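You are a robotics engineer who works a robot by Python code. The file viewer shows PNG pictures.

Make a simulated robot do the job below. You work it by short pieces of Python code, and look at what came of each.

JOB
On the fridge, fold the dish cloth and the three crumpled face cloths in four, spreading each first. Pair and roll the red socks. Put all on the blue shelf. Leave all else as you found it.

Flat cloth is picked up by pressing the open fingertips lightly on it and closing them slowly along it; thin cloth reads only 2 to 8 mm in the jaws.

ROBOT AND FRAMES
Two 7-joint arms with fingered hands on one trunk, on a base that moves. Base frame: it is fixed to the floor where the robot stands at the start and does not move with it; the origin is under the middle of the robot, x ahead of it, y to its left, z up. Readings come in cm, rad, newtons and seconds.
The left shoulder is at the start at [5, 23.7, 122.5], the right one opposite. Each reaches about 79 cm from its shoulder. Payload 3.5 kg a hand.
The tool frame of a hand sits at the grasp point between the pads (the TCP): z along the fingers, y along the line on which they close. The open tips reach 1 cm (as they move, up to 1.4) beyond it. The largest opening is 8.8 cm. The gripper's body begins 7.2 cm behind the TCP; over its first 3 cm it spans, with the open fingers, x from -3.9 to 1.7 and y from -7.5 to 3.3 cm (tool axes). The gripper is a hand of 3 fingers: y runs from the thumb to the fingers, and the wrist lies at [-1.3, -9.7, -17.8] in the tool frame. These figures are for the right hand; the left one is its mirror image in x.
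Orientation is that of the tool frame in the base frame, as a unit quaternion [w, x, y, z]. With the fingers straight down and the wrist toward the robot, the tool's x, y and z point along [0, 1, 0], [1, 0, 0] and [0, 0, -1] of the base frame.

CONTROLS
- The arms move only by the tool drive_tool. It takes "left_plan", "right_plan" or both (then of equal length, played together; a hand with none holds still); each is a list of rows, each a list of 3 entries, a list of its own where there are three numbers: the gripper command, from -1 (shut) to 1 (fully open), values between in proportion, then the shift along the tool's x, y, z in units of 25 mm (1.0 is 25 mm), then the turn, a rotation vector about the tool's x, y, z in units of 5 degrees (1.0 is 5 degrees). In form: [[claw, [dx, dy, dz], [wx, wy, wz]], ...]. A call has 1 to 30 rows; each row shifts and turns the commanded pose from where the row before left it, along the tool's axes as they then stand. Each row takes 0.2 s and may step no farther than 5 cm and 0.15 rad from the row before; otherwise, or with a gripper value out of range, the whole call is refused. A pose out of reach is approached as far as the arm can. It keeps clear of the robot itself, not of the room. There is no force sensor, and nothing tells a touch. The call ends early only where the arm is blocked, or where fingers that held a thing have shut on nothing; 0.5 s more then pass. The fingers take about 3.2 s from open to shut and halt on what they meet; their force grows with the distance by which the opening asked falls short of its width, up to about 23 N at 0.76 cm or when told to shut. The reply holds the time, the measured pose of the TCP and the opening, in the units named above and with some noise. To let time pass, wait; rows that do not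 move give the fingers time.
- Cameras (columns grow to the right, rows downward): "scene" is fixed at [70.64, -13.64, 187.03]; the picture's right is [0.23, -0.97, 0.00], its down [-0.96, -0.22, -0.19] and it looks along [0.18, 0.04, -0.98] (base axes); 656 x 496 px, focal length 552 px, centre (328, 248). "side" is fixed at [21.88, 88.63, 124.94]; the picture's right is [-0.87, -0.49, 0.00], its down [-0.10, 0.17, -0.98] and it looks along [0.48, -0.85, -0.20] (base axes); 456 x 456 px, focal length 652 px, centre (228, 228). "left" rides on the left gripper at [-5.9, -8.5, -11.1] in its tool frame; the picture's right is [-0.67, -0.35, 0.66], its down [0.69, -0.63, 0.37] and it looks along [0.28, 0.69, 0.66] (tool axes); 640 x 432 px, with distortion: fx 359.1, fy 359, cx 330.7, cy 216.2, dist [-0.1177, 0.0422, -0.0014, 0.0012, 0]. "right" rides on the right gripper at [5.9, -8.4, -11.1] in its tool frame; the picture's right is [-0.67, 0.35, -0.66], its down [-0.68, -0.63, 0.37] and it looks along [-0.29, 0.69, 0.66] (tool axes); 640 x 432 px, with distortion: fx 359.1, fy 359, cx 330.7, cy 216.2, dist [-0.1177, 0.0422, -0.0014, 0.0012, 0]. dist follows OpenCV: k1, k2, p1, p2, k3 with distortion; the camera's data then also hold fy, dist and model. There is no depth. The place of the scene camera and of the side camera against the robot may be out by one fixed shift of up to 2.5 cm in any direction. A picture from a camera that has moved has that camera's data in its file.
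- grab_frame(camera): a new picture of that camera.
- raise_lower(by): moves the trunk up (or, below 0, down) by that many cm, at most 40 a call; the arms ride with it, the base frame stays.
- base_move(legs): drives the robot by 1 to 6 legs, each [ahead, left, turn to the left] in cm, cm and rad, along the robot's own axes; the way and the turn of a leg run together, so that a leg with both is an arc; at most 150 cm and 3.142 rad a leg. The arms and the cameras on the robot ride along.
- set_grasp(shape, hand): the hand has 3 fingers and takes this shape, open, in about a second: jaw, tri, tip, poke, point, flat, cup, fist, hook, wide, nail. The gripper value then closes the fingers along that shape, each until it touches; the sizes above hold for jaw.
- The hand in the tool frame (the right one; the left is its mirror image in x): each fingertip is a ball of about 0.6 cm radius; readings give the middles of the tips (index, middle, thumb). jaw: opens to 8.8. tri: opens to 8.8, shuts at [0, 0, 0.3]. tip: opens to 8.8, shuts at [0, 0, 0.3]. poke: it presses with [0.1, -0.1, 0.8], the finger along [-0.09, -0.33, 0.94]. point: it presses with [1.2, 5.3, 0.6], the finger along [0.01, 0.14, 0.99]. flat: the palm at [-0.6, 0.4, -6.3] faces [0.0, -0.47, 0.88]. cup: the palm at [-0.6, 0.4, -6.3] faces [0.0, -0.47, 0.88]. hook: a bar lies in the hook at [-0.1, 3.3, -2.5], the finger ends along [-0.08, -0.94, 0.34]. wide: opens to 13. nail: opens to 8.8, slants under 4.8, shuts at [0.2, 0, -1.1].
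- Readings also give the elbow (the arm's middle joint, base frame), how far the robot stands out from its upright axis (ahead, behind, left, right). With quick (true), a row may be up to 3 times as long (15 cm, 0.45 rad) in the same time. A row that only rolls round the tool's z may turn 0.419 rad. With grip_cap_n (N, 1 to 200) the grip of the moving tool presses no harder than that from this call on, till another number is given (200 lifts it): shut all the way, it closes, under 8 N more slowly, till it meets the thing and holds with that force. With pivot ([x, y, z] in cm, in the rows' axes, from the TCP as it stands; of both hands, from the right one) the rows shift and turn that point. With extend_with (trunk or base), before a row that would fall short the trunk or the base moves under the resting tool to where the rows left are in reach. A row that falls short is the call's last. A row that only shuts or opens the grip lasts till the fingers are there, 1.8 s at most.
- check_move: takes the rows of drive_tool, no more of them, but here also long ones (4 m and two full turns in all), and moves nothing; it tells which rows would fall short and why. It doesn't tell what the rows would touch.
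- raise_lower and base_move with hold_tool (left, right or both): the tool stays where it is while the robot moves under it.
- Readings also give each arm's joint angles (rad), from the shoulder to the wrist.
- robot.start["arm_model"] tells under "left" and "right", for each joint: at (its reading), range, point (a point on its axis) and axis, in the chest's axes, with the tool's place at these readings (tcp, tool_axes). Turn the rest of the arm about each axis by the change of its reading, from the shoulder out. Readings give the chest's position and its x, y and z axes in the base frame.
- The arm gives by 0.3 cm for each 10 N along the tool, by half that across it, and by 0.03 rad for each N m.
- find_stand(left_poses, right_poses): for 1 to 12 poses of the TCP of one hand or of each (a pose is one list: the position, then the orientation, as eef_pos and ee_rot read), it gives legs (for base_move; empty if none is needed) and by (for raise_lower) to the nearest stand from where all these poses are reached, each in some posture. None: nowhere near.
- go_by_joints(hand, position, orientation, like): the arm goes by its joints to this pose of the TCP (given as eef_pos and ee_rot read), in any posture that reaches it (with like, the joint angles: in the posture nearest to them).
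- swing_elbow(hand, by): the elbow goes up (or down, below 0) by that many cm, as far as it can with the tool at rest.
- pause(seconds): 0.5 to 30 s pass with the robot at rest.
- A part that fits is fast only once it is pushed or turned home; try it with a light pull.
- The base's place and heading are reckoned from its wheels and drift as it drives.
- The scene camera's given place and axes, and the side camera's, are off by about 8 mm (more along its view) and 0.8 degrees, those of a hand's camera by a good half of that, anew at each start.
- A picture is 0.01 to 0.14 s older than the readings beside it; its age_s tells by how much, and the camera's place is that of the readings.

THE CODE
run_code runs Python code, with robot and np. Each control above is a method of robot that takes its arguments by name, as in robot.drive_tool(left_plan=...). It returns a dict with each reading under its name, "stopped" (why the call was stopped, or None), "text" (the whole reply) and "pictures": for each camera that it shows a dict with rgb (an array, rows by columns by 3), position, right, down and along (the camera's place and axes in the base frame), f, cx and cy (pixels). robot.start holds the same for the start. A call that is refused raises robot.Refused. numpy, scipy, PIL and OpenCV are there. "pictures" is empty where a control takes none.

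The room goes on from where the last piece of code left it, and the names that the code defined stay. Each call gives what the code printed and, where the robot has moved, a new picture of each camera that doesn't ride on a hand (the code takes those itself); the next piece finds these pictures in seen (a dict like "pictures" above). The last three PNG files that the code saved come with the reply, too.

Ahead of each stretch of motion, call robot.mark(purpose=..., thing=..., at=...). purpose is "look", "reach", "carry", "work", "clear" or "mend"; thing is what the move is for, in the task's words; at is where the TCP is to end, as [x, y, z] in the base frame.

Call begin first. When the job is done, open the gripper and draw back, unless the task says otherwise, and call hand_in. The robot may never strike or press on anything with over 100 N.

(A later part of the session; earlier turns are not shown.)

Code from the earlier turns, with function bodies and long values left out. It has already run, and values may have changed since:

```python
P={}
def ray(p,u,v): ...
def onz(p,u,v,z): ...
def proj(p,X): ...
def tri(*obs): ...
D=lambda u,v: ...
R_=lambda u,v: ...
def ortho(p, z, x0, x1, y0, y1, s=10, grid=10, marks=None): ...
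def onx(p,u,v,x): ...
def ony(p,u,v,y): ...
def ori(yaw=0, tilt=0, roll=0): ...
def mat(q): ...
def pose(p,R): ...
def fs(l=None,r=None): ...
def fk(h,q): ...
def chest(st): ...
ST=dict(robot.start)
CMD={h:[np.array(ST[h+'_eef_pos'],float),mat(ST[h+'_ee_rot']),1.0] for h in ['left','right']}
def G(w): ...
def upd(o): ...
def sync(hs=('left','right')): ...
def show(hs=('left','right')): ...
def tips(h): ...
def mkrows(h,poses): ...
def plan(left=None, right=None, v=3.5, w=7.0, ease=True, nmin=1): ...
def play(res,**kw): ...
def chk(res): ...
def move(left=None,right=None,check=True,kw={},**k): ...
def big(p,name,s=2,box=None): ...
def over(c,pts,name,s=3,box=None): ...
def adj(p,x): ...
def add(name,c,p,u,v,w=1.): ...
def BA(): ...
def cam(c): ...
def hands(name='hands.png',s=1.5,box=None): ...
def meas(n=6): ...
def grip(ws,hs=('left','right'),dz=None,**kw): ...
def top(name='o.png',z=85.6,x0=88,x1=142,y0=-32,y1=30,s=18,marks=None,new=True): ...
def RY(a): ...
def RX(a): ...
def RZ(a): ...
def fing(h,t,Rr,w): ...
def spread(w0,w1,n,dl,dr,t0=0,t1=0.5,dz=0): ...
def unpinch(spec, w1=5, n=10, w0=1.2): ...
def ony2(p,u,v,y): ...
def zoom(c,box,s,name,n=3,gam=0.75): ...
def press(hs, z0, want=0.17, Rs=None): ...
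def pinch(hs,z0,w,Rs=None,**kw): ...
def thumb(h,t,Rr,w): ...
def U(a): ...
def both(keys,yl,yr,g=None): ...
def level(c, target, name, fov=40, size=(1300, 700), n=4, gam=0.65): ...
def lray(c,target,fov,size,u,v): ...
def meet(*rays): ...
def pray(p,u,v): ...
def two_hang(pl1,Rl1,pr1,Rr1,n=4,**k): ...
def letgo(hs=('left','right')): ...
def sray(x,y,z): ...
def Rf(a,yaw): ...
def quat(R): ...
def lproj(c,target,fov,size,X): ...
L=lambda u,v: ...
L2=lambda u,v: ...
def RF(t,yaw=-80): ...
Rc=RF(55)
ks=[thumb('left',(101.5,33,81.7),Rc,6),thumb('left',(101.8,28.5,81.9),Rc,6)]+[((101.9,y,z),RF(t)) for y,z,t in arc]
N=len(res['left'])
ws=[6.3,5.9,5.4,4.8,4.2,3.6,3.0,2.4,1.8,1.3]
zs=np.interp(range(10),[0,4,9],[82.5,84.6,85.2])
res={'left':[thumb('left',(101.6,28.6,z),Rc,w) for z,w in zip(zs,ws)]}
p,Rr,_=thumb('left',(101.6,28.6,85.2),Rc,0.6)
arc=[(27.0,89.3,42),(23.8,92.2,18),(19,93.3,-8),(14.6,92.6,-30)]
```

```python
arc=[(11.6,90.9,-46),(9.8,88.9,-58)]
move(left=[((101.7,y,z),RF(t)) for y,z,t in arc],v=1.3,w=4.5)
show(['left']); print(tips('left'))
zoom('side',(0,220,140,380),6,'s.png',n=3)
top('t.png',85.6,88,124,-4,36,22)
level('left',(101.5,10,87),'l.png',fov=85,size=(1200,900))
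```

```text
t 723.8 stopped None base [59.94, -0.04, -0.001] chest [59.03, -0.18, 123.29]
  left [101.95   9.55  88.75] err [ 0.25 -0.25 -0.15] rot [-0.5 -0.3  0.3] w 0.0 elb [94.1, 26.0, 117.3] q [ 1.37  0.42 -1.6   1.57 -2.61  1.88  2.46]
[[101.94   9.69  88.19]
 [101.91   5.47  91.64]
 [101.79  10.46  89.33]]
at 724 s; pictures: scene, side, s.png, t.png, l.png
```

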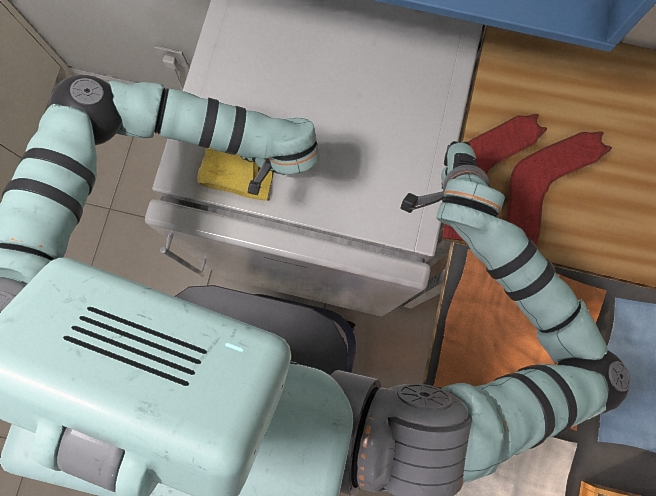

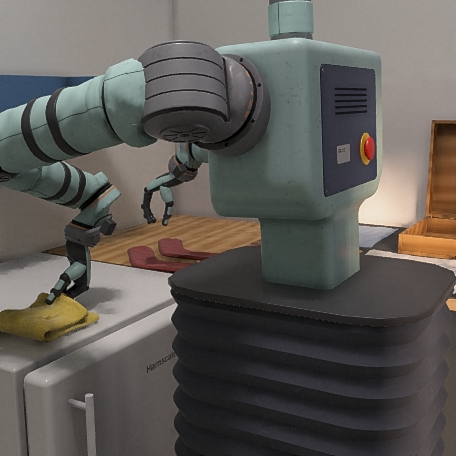

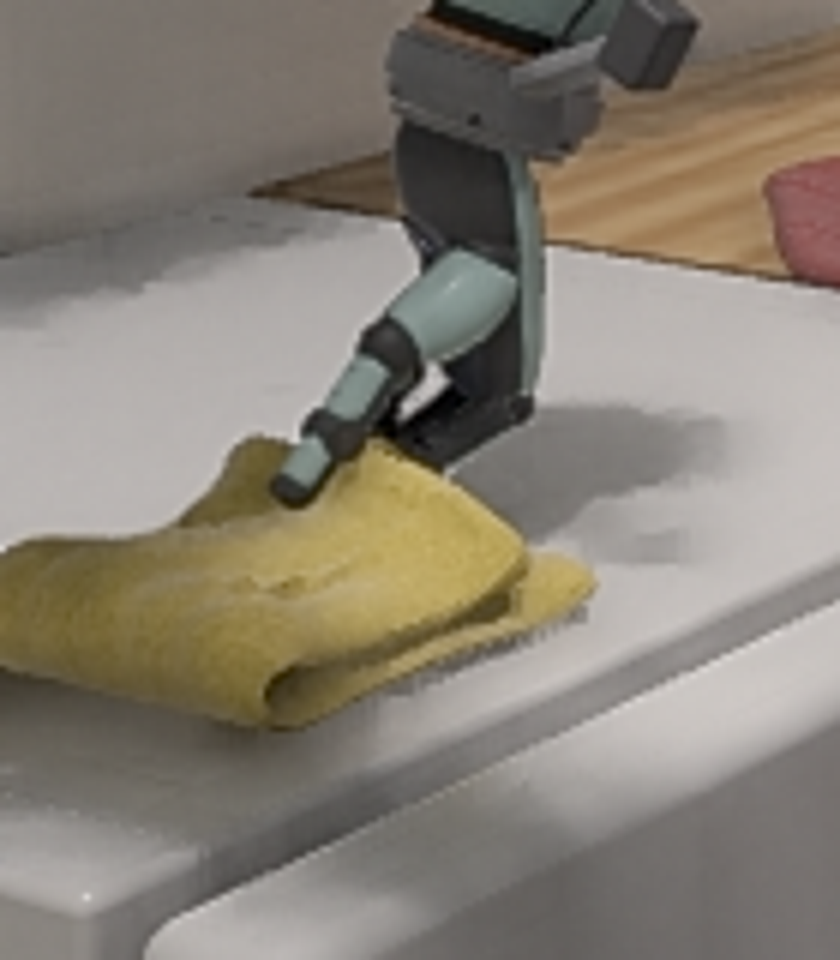

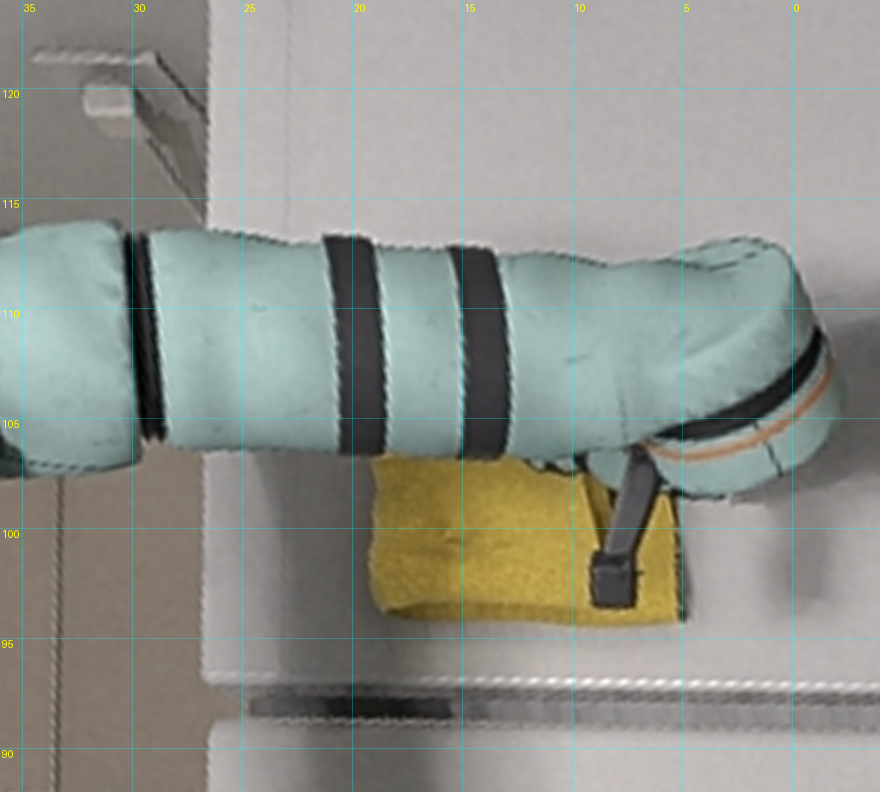

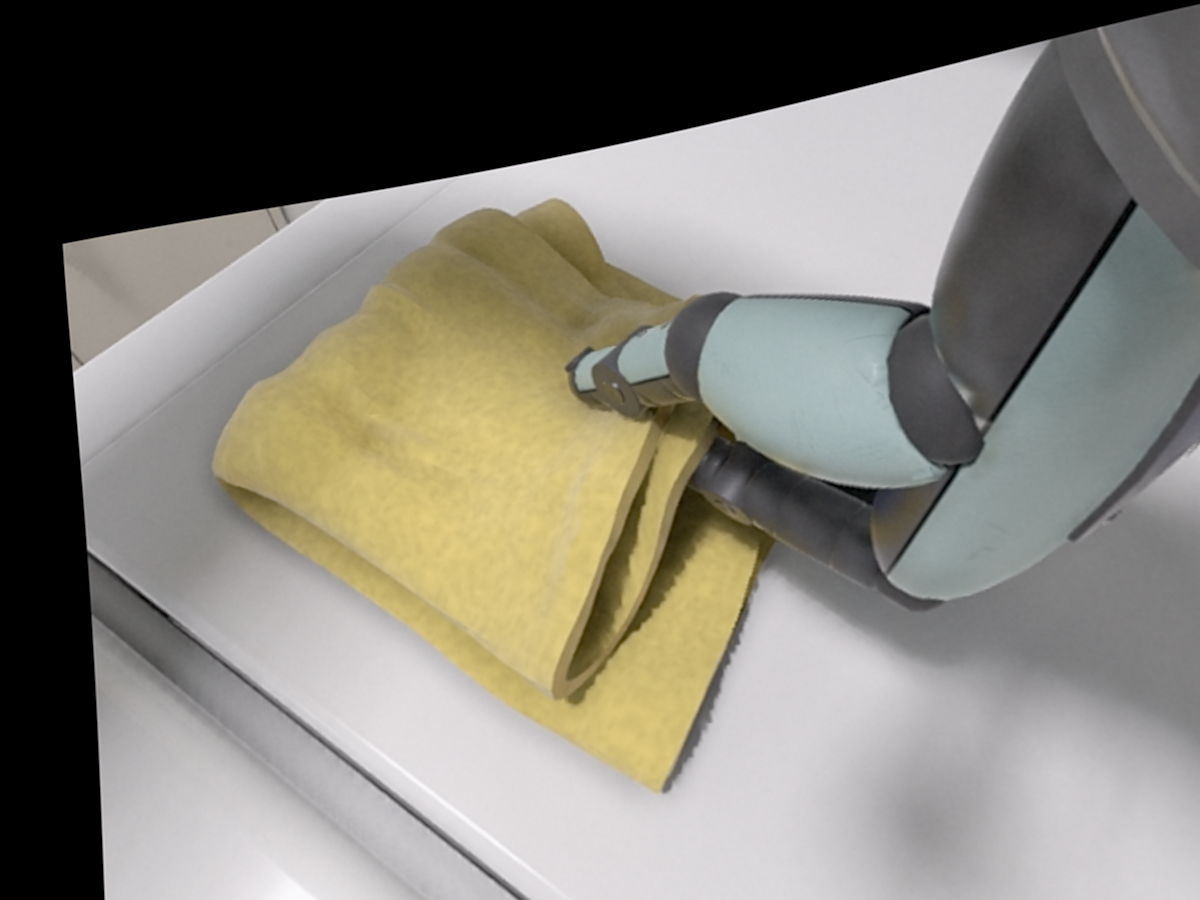

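```python
Rq=RF(-62)
move(left=[((101.3,8.0,88.3),Rq)],v=0.9,w=3)
robot.mark(purpose='clear',thing='yellow face cloth',at=[101.3,1,91])
def fin1(t,Rr,w): return (np.array(t,float)-Rr@np.array([0,0.62+w/2,0.35]),Rr,G(w))
f0=CMD['left'][0]+Rq@np.array([0,0.75,0.4])
ks=[fin1(f0+d,Rq,w) for d,w in [((0,0,0),1.3),((0,0,-0.1),2.0),((0,0,-0.1),2.6),((0,-0.2,-0.1),3.0),((0,-0.9,-0.1),3.0),((0,-2,-0.1),3.0),((0,-3.2,0.0),3.0),((0,-4.5,0.3),3.0),((0,-5.5,1),3.0)]]
if chk({'left':ks}): play({'left':ks})
show(['left']); print(tips('left'))
zoom('side',(0,220,140,380),6,'s.png',n=3)
level('left',(101.5,10,87),'l.png',fov=85,size=(1200,900))
ortho(P['left'],86.8,90,116,-2,26,32,grid=5).save('o.png')
```

```text
t 727.9 stopped None base [59.94, -0.04, -0.001] chest [59.02, -0.24, 123.32]
  left [101.45   2.94  90.39] err [ 0.28 -0.25 -0.09] rot [-0.1 -0.3  0.2] w 3.08 elb [94.0, 17.9, 118.8] q [ 1.49  0.18 -1.66  1.35 -2.5   1.94  2.44]
[[101.74   2.11  88.42]
 [101.54  -0.34  92.49]
 [101.23   4.08  92.16]]
at 728 s; pictures: scene, side, s.png, l.png, o.png
```

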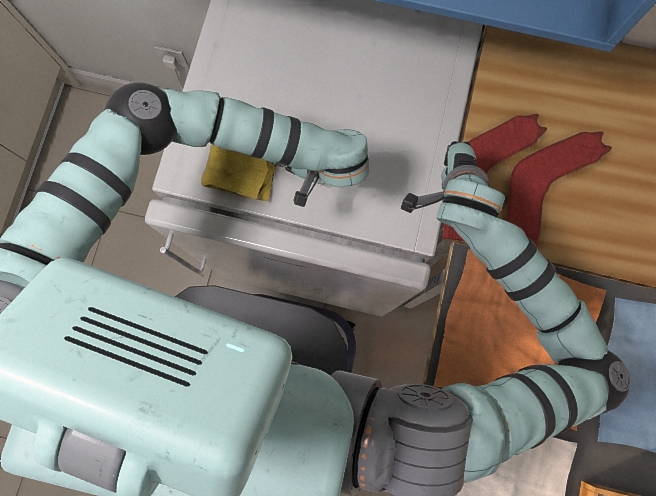

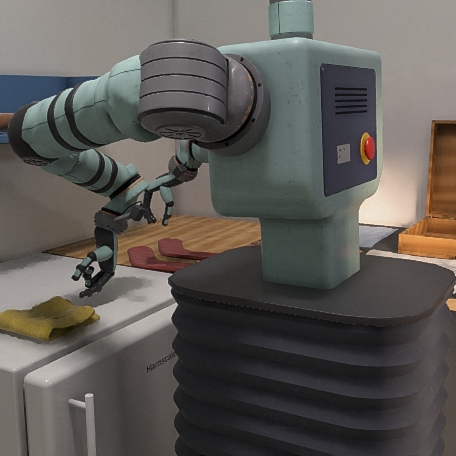

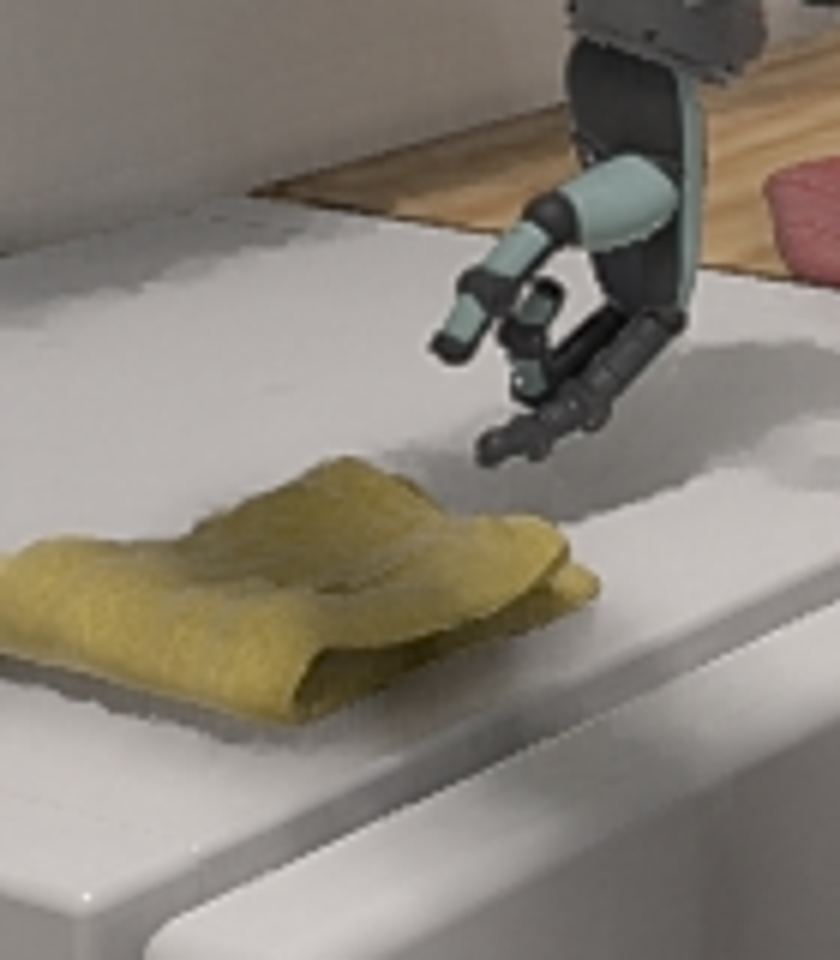

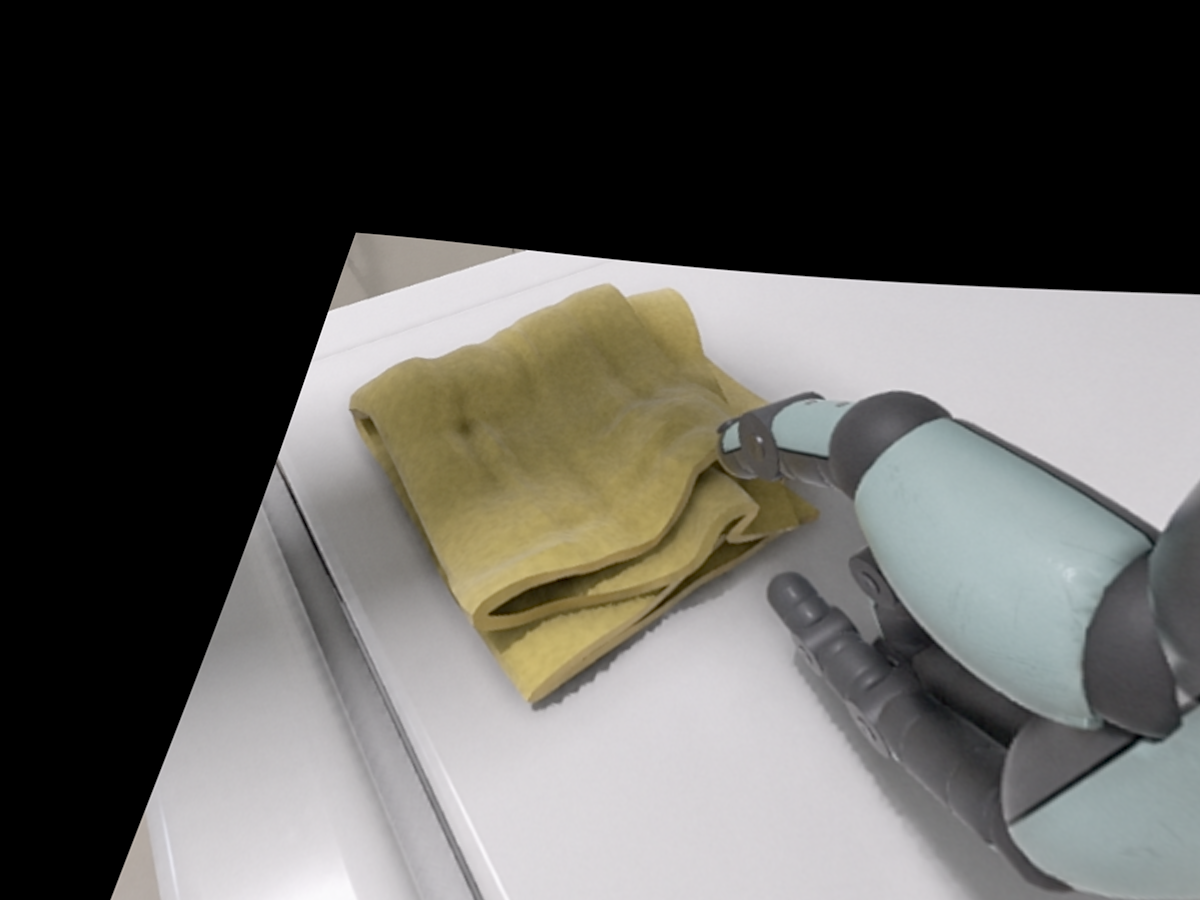

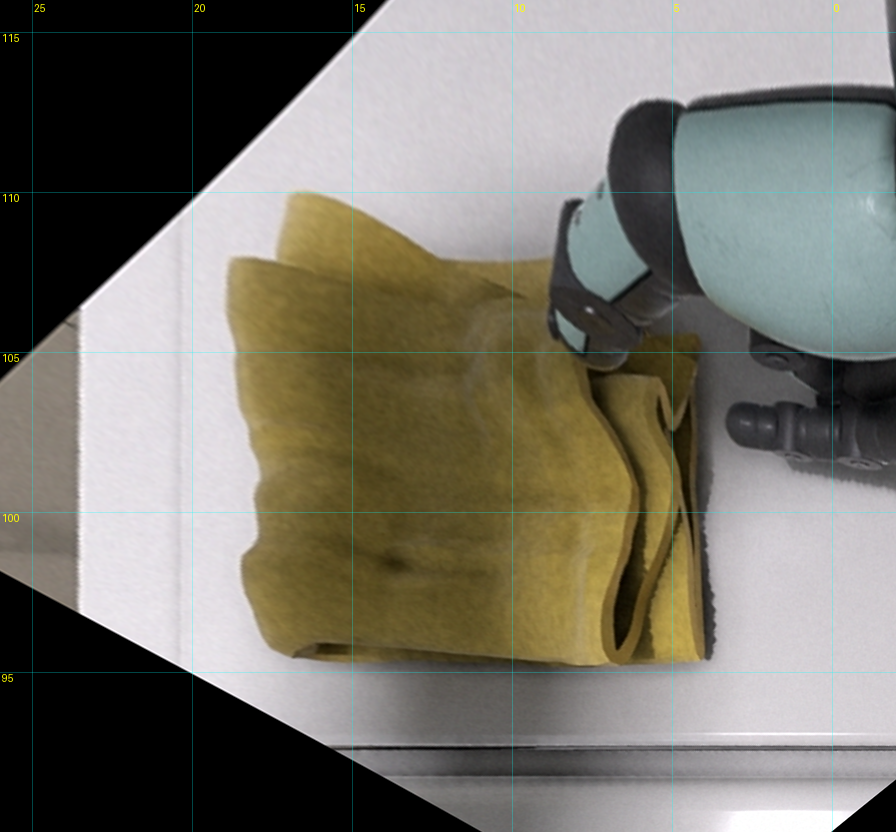

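```python
robot.mark(purpose='reach',thing='folded yellow face cloth',at=[101,17,96])
move(left=[((101.3,3,95),RF(-48)),((101,10,97),RF(-22)),((101,18,96),RF(2))],v=2.5,w=6)
show(['left'])
top('t.png',87,90,116,-4,26,32)
level('left',(105,8,87),'l.png',fov=55,size=(1200,900))
zoom('side',(0,270,120,360),10,'s.png',n=5)
```

```text
t 731.6 stopped None base [59.94, -0.04, -0.001] chest [58.97, -0.06, 123.32]
  left [101.13  17.78  95.79] err [ 0.13 -0.22 -0.21] rot [-0.4 -0.6 -0. ] w 3.08 elb [78.6, 48.9, 114.8] q [ 0.69  1.17 -0.79  2.02 -1.86  1.05  2.13]
at 732 s; pictures: scene, side, t.png, l.png, s.png
```

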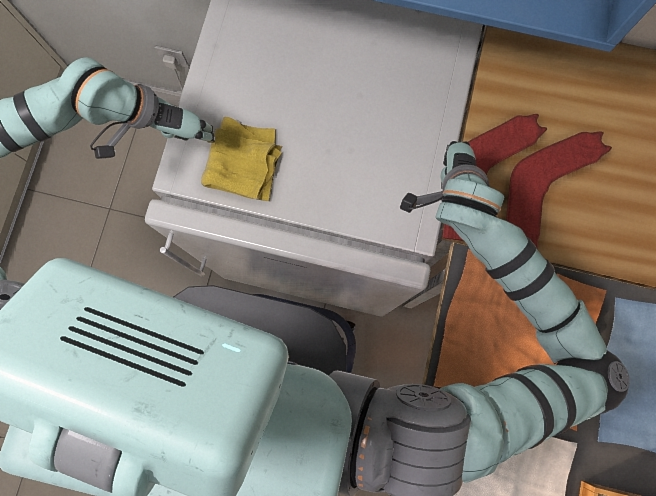

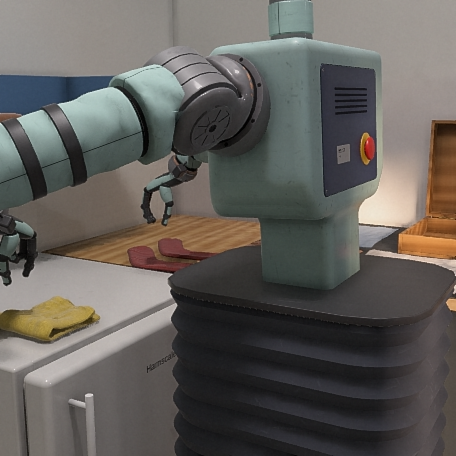

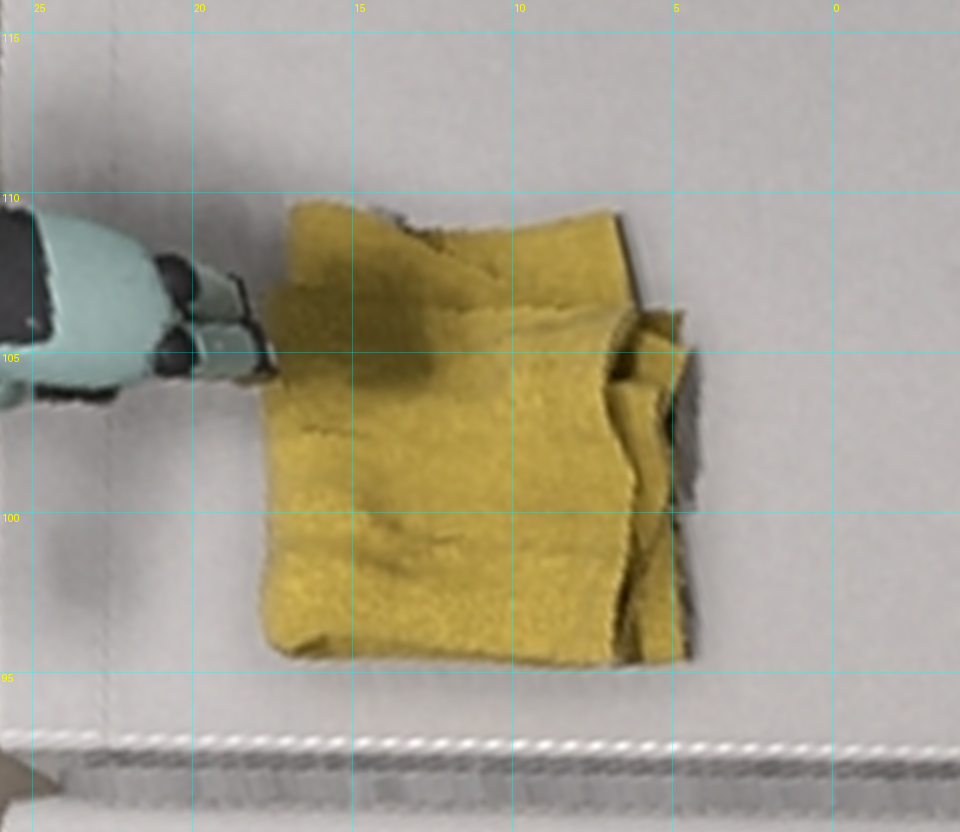

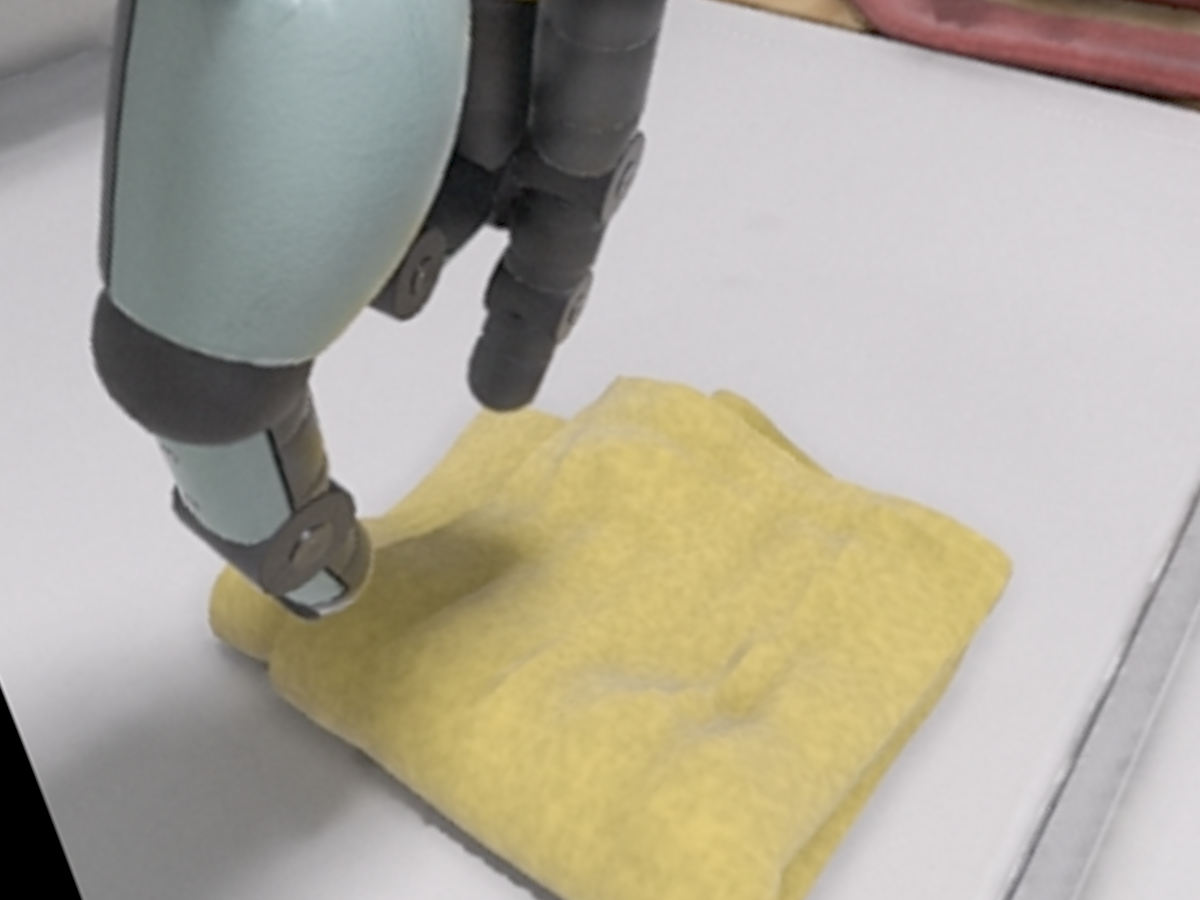

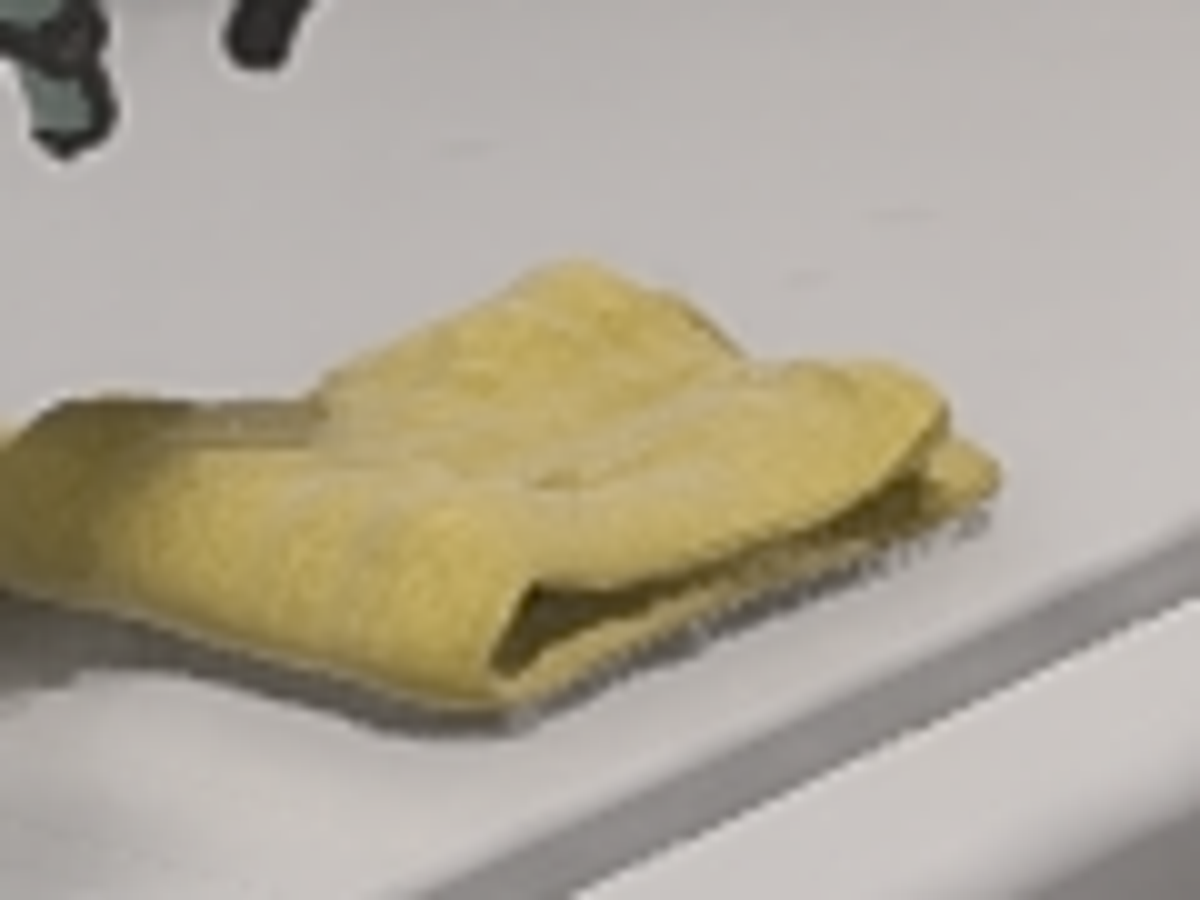

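```python
o=robot.set_grasp(shape='jaw',hand='left'); upd(o); CMD['left'][2]=1.0
robot.mark(purpose='reach',thing='folded brown face cloth, making room on the shelf',at=[128,-6.5,123.5])
move(right=[((107,-21,112),ori(0,8),G(3)),((112,-14,125),ori(-3,12)),((121,-9,127),ori(-5,10)),((127.8,-6.3,124),ori(-5,4))],
     left=[((101.2,16,95),ori(-80,2),G(3.4)),((101.4,13.5,93.5),ori(-83,1)),((101.6,11.5,92),ori(-85,1)),((101.6,10.3,90.5),ori(-85,1))],v=3.2)
show()
p=cam('right'); big(p,'r.png',2)
ortho(p,119.5,116,144,-30,12,24,grid=5).save('o.png')
```

```text
t 736.9 stopped None base [59.94, -0.04, -0.001] chest [59.14, 0.05, 123.26]
  left [101.82  10.15  90.3 ] err [ 0.22 -0.15 -0.2 ] rot [-0.4 -0.5  0.3] w 3.28 elb [83.79, 42.7, 110.4] q [ 0.81  0.88 -0.96  1.82 -1.98  1.12  2.23]
  right [127.94  -6.6  123.69] err [ 0.14 -0.3  -0.31] rot [-0.2 -0.1 -0.4] w 2.78 elb [94.7, -21.6, 129.5] q [ 1.71  0.36 -0.72  0.77  1.28 -1.79  1.25]
at 737 s; pictures: scene, side, r.png, o.png
```

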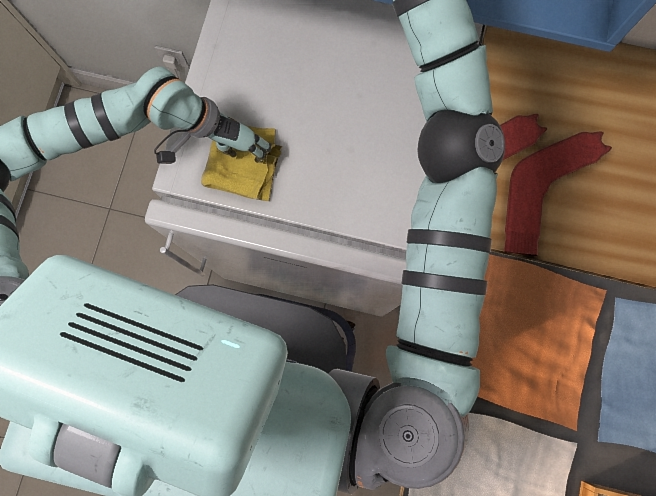

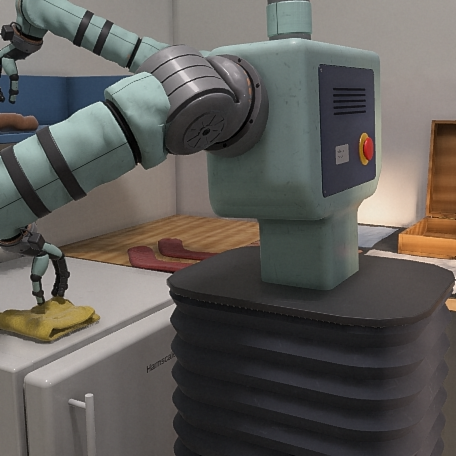

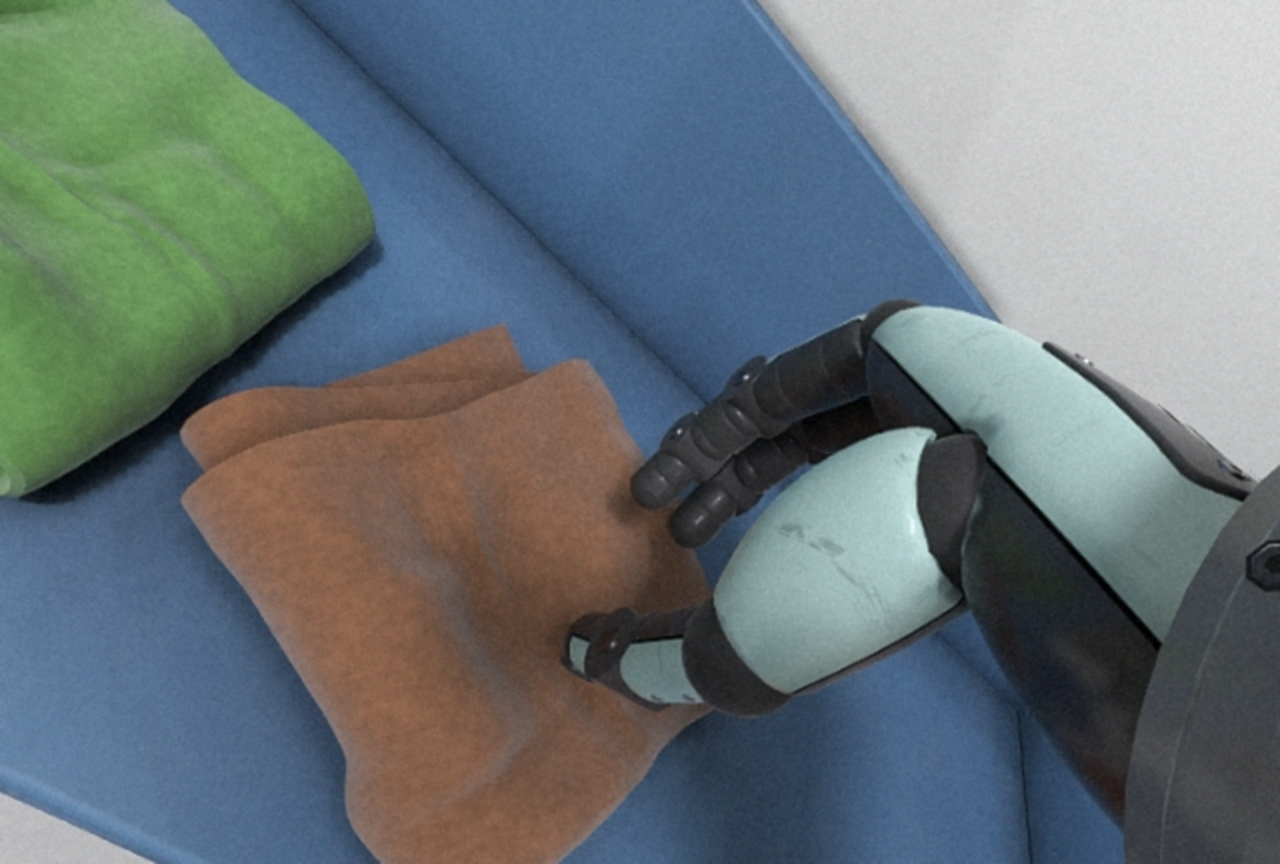

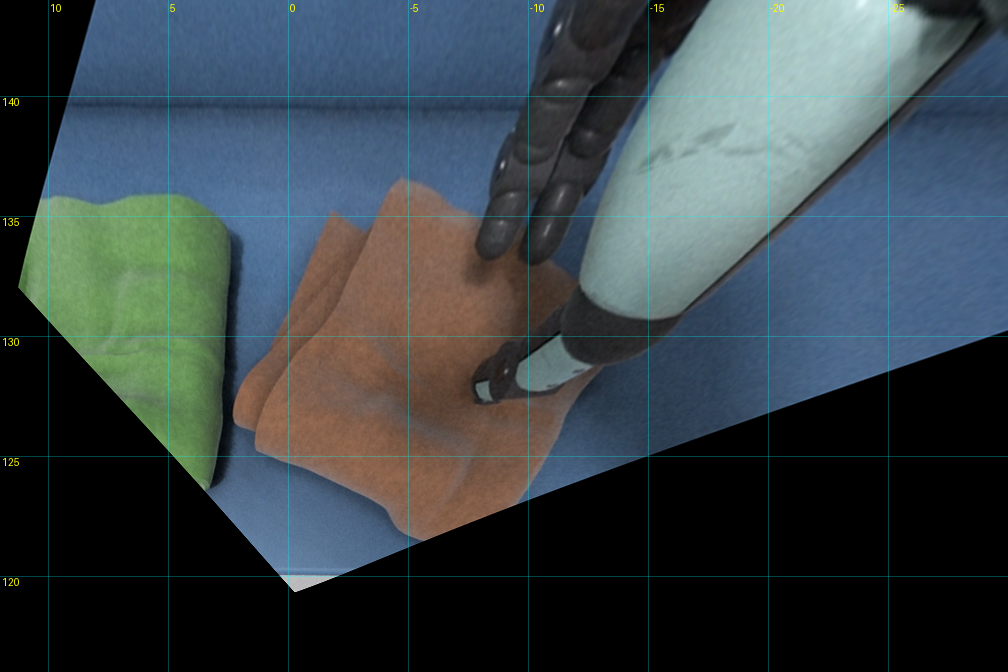

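```python
show(['left','right'])
```

```text
t 736.9 stopped None base [59.94, -0.04, -0.001] chest [59.14, 0.05, 123.26]
  left [101.82  10.15  90.3 ] err [ 0.22 -0.15 -0.2 ] rot [-0.4 -0.5  0.3] w 3.28 elb [83.79, 42.7, 110.4] q [ 0.81  0.88 -0.96  1.82 -1.98  1.12  2.23]
  right [127.94  -6.6  123.69] err [ 0.14 -0.3  -0.31] rot [-0.2 -0.1 -0.4] w 2.78 elb [94.7, -21.6, 129.5] q [ 1.71  0.36 -0.72  0.77  1.28 -1.79  1.25]
at 737 s; pictures: none, as the robot has not moved
```

```python
cam('scene'); big(P['scene'],'s.png',2)
top('o.png',z=118.5,x0=112,x1=146,y0=-44,y1=44,s=14,new=False)
hands('hands.png',1.2)
```

```text
at 737 s; pictures: s.png, o.png, hands.png
```

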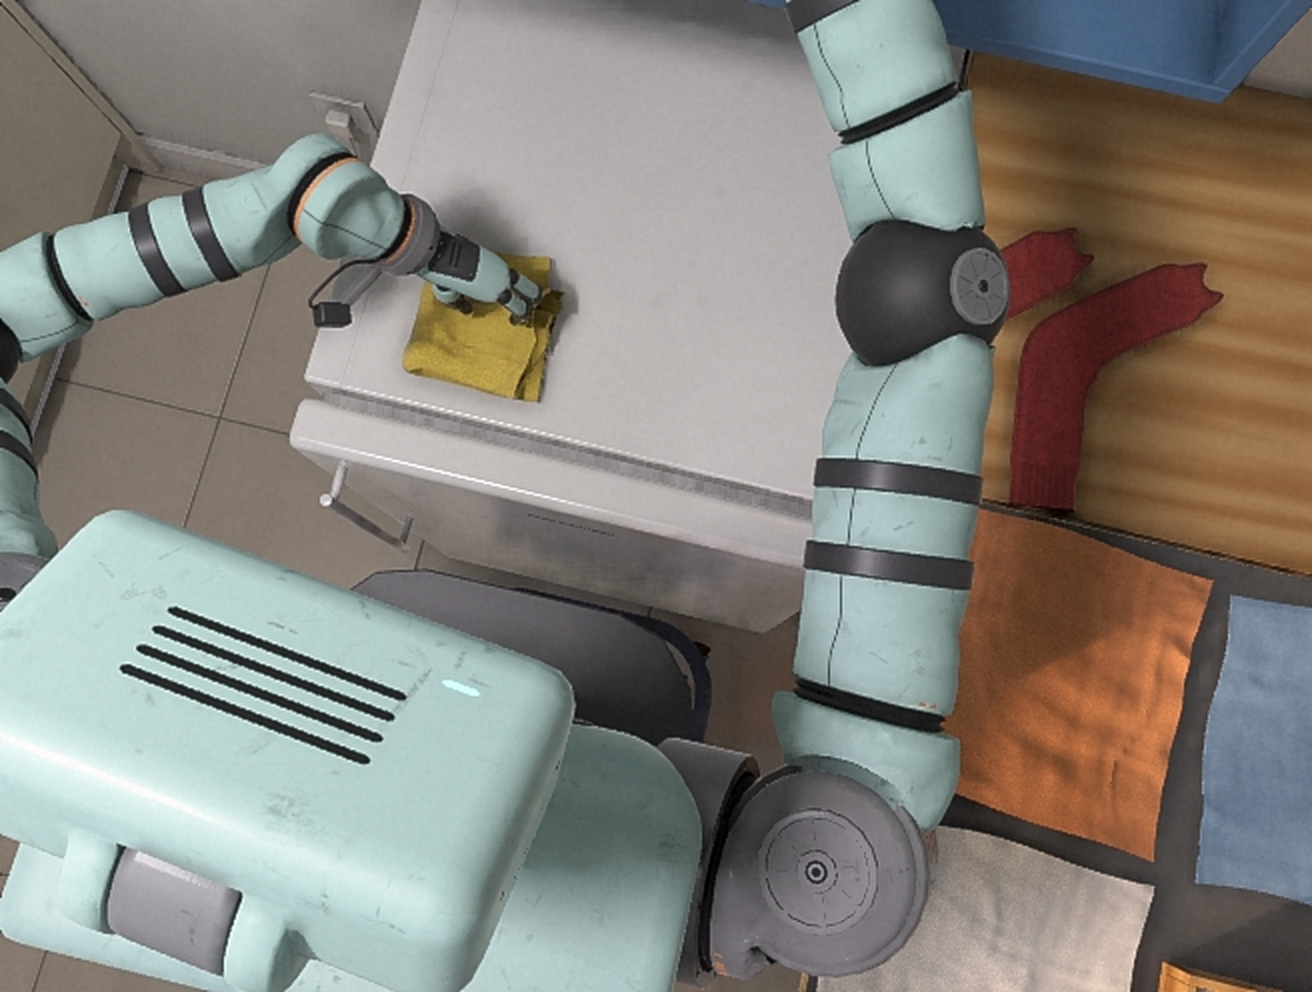

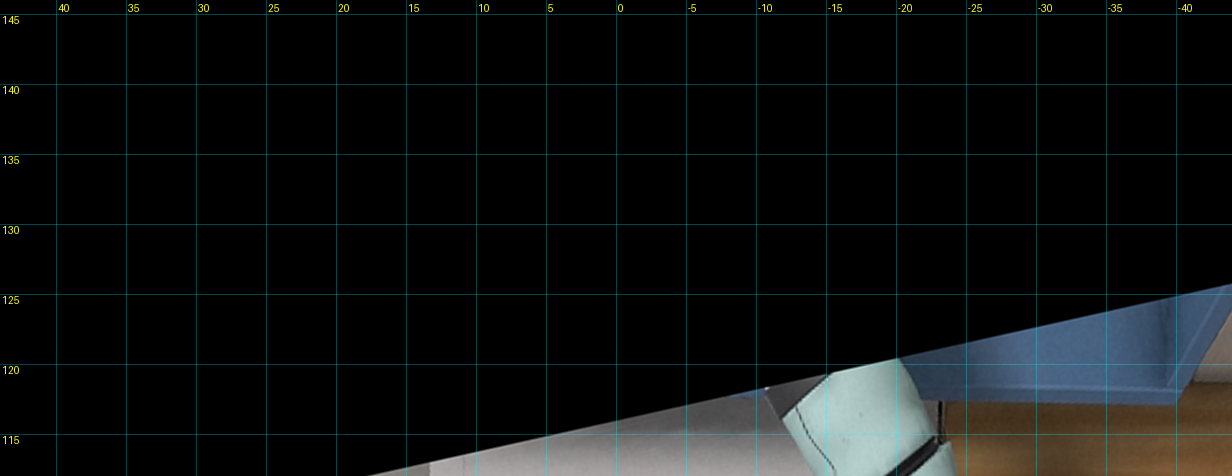

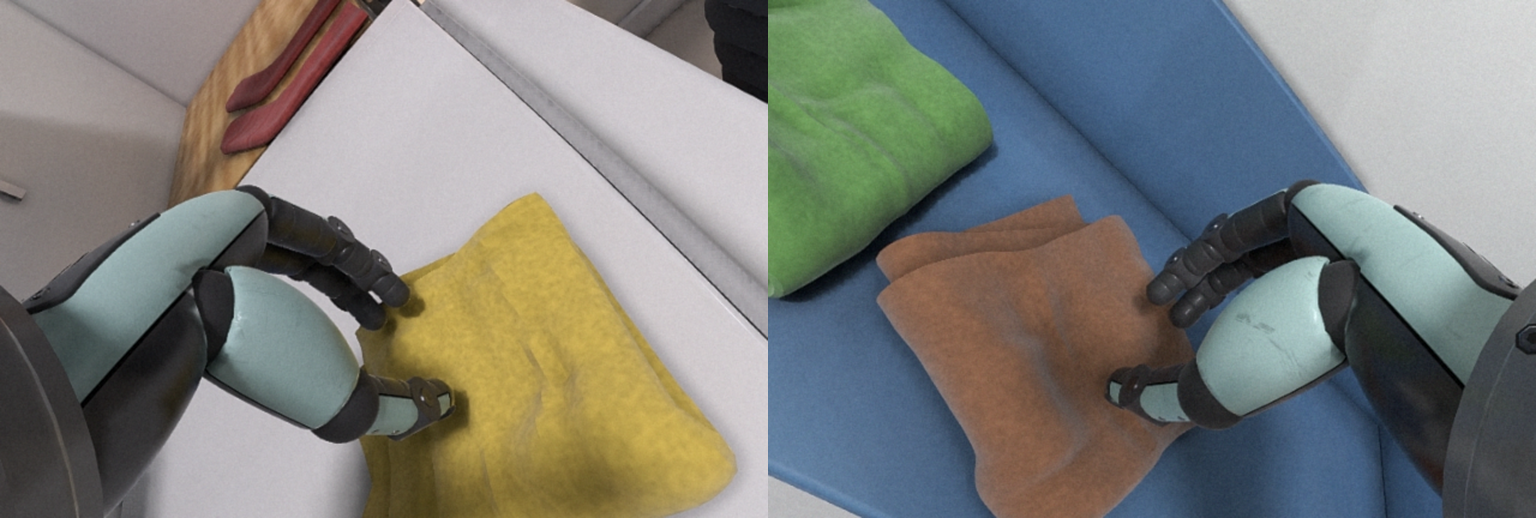

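```python
robot.mark(purpose='reach',thing='brown face cloth',at=[127.8,-6.3,119.2])
press(['right'],119.4)
z=CMD['right'][0][2]; print(z)
res=plan(right=[((129,-14,z),ori(6,4)),((129.8,-22,z),ori(18,4))],v=2.2)
print(chk(res))
big(cam('right'),'r.png',2)
```

```text
press {'right': (119.44, np.float64(0.04))}
  press {'right': (119.3, np.float64(0.1))}
  press {'right': (119.19, np.float64(0.19))}
  tips right [[130.05, -6.32, 118.96], [129.89, -7.74, 119.1], [125.7, -6.5, 118.82]]
119.31
True
at 740 s; pictures: scene, side, r.png
```

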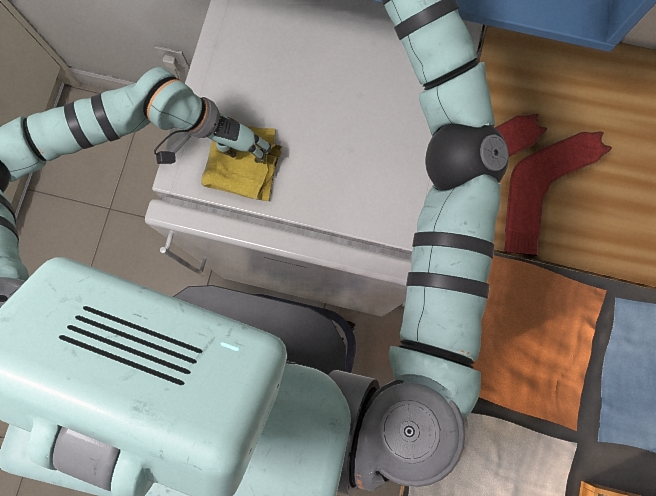

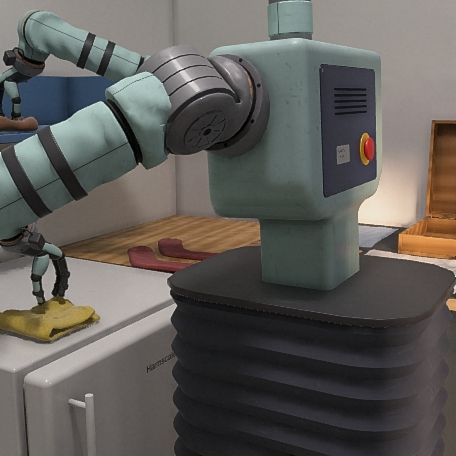

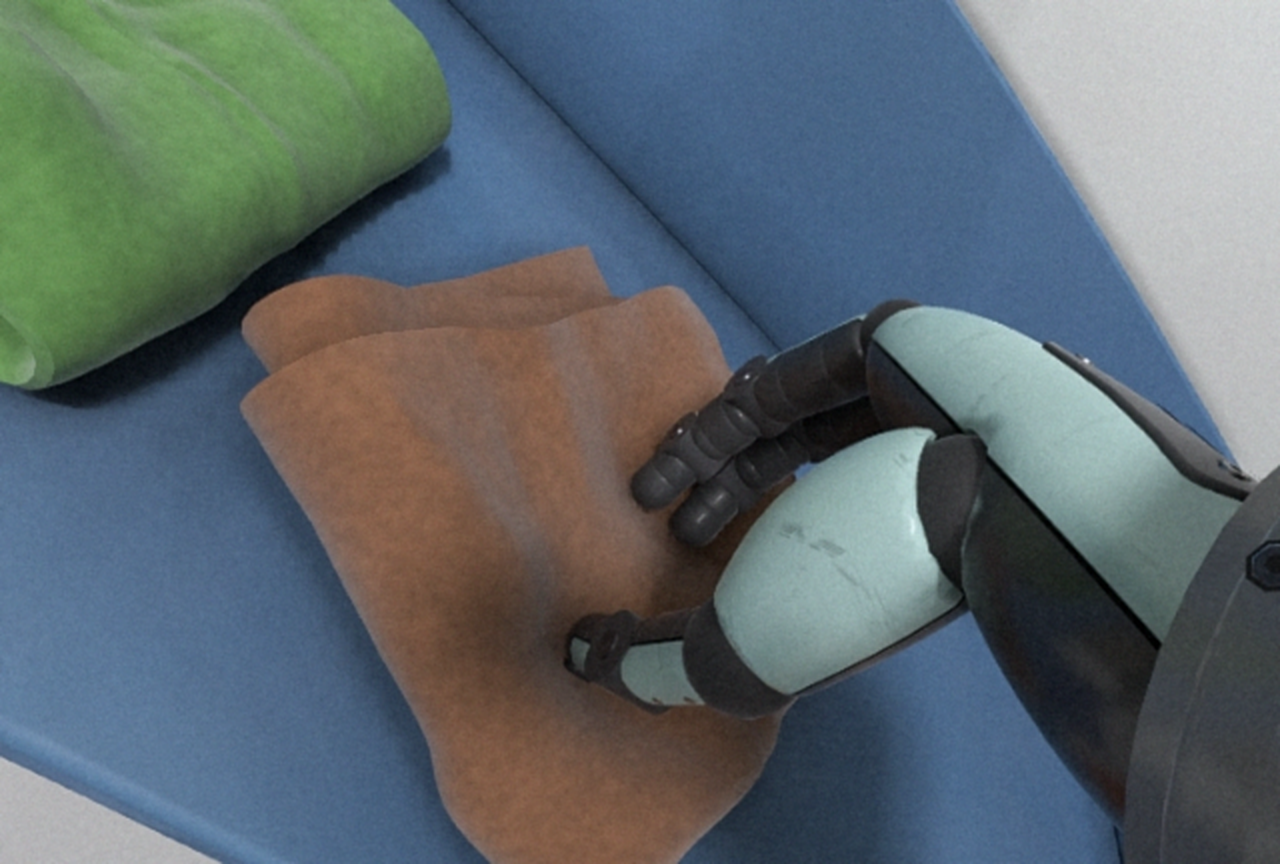

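```python
robot.mark(purpose='carry',thing='brown face cloth',at=[129.8,-22,119.3])
r1=plan(right=[((128.9,-13,z+0.03),ori(5,4))],v=2.2)
play(r1); show(['right']); big(cam('right'),'r.png',2)
```

```text
t 741.5 stopped None base [59.94, -0.04, -0.001] chest [59.04, 0.07, 123.26]
  right [128.91 -13.29 119.19] err [ 0.01 -0.29 -0.15] rot [-0.2  0.  -0.3] w 2.92 elb [94.6, -28.31, 125.2] q [ 1.51  0.53 -0.65  0.95  1.31 -1.65  0.97]
at 741 s; pictures: scene, side, r.png
```

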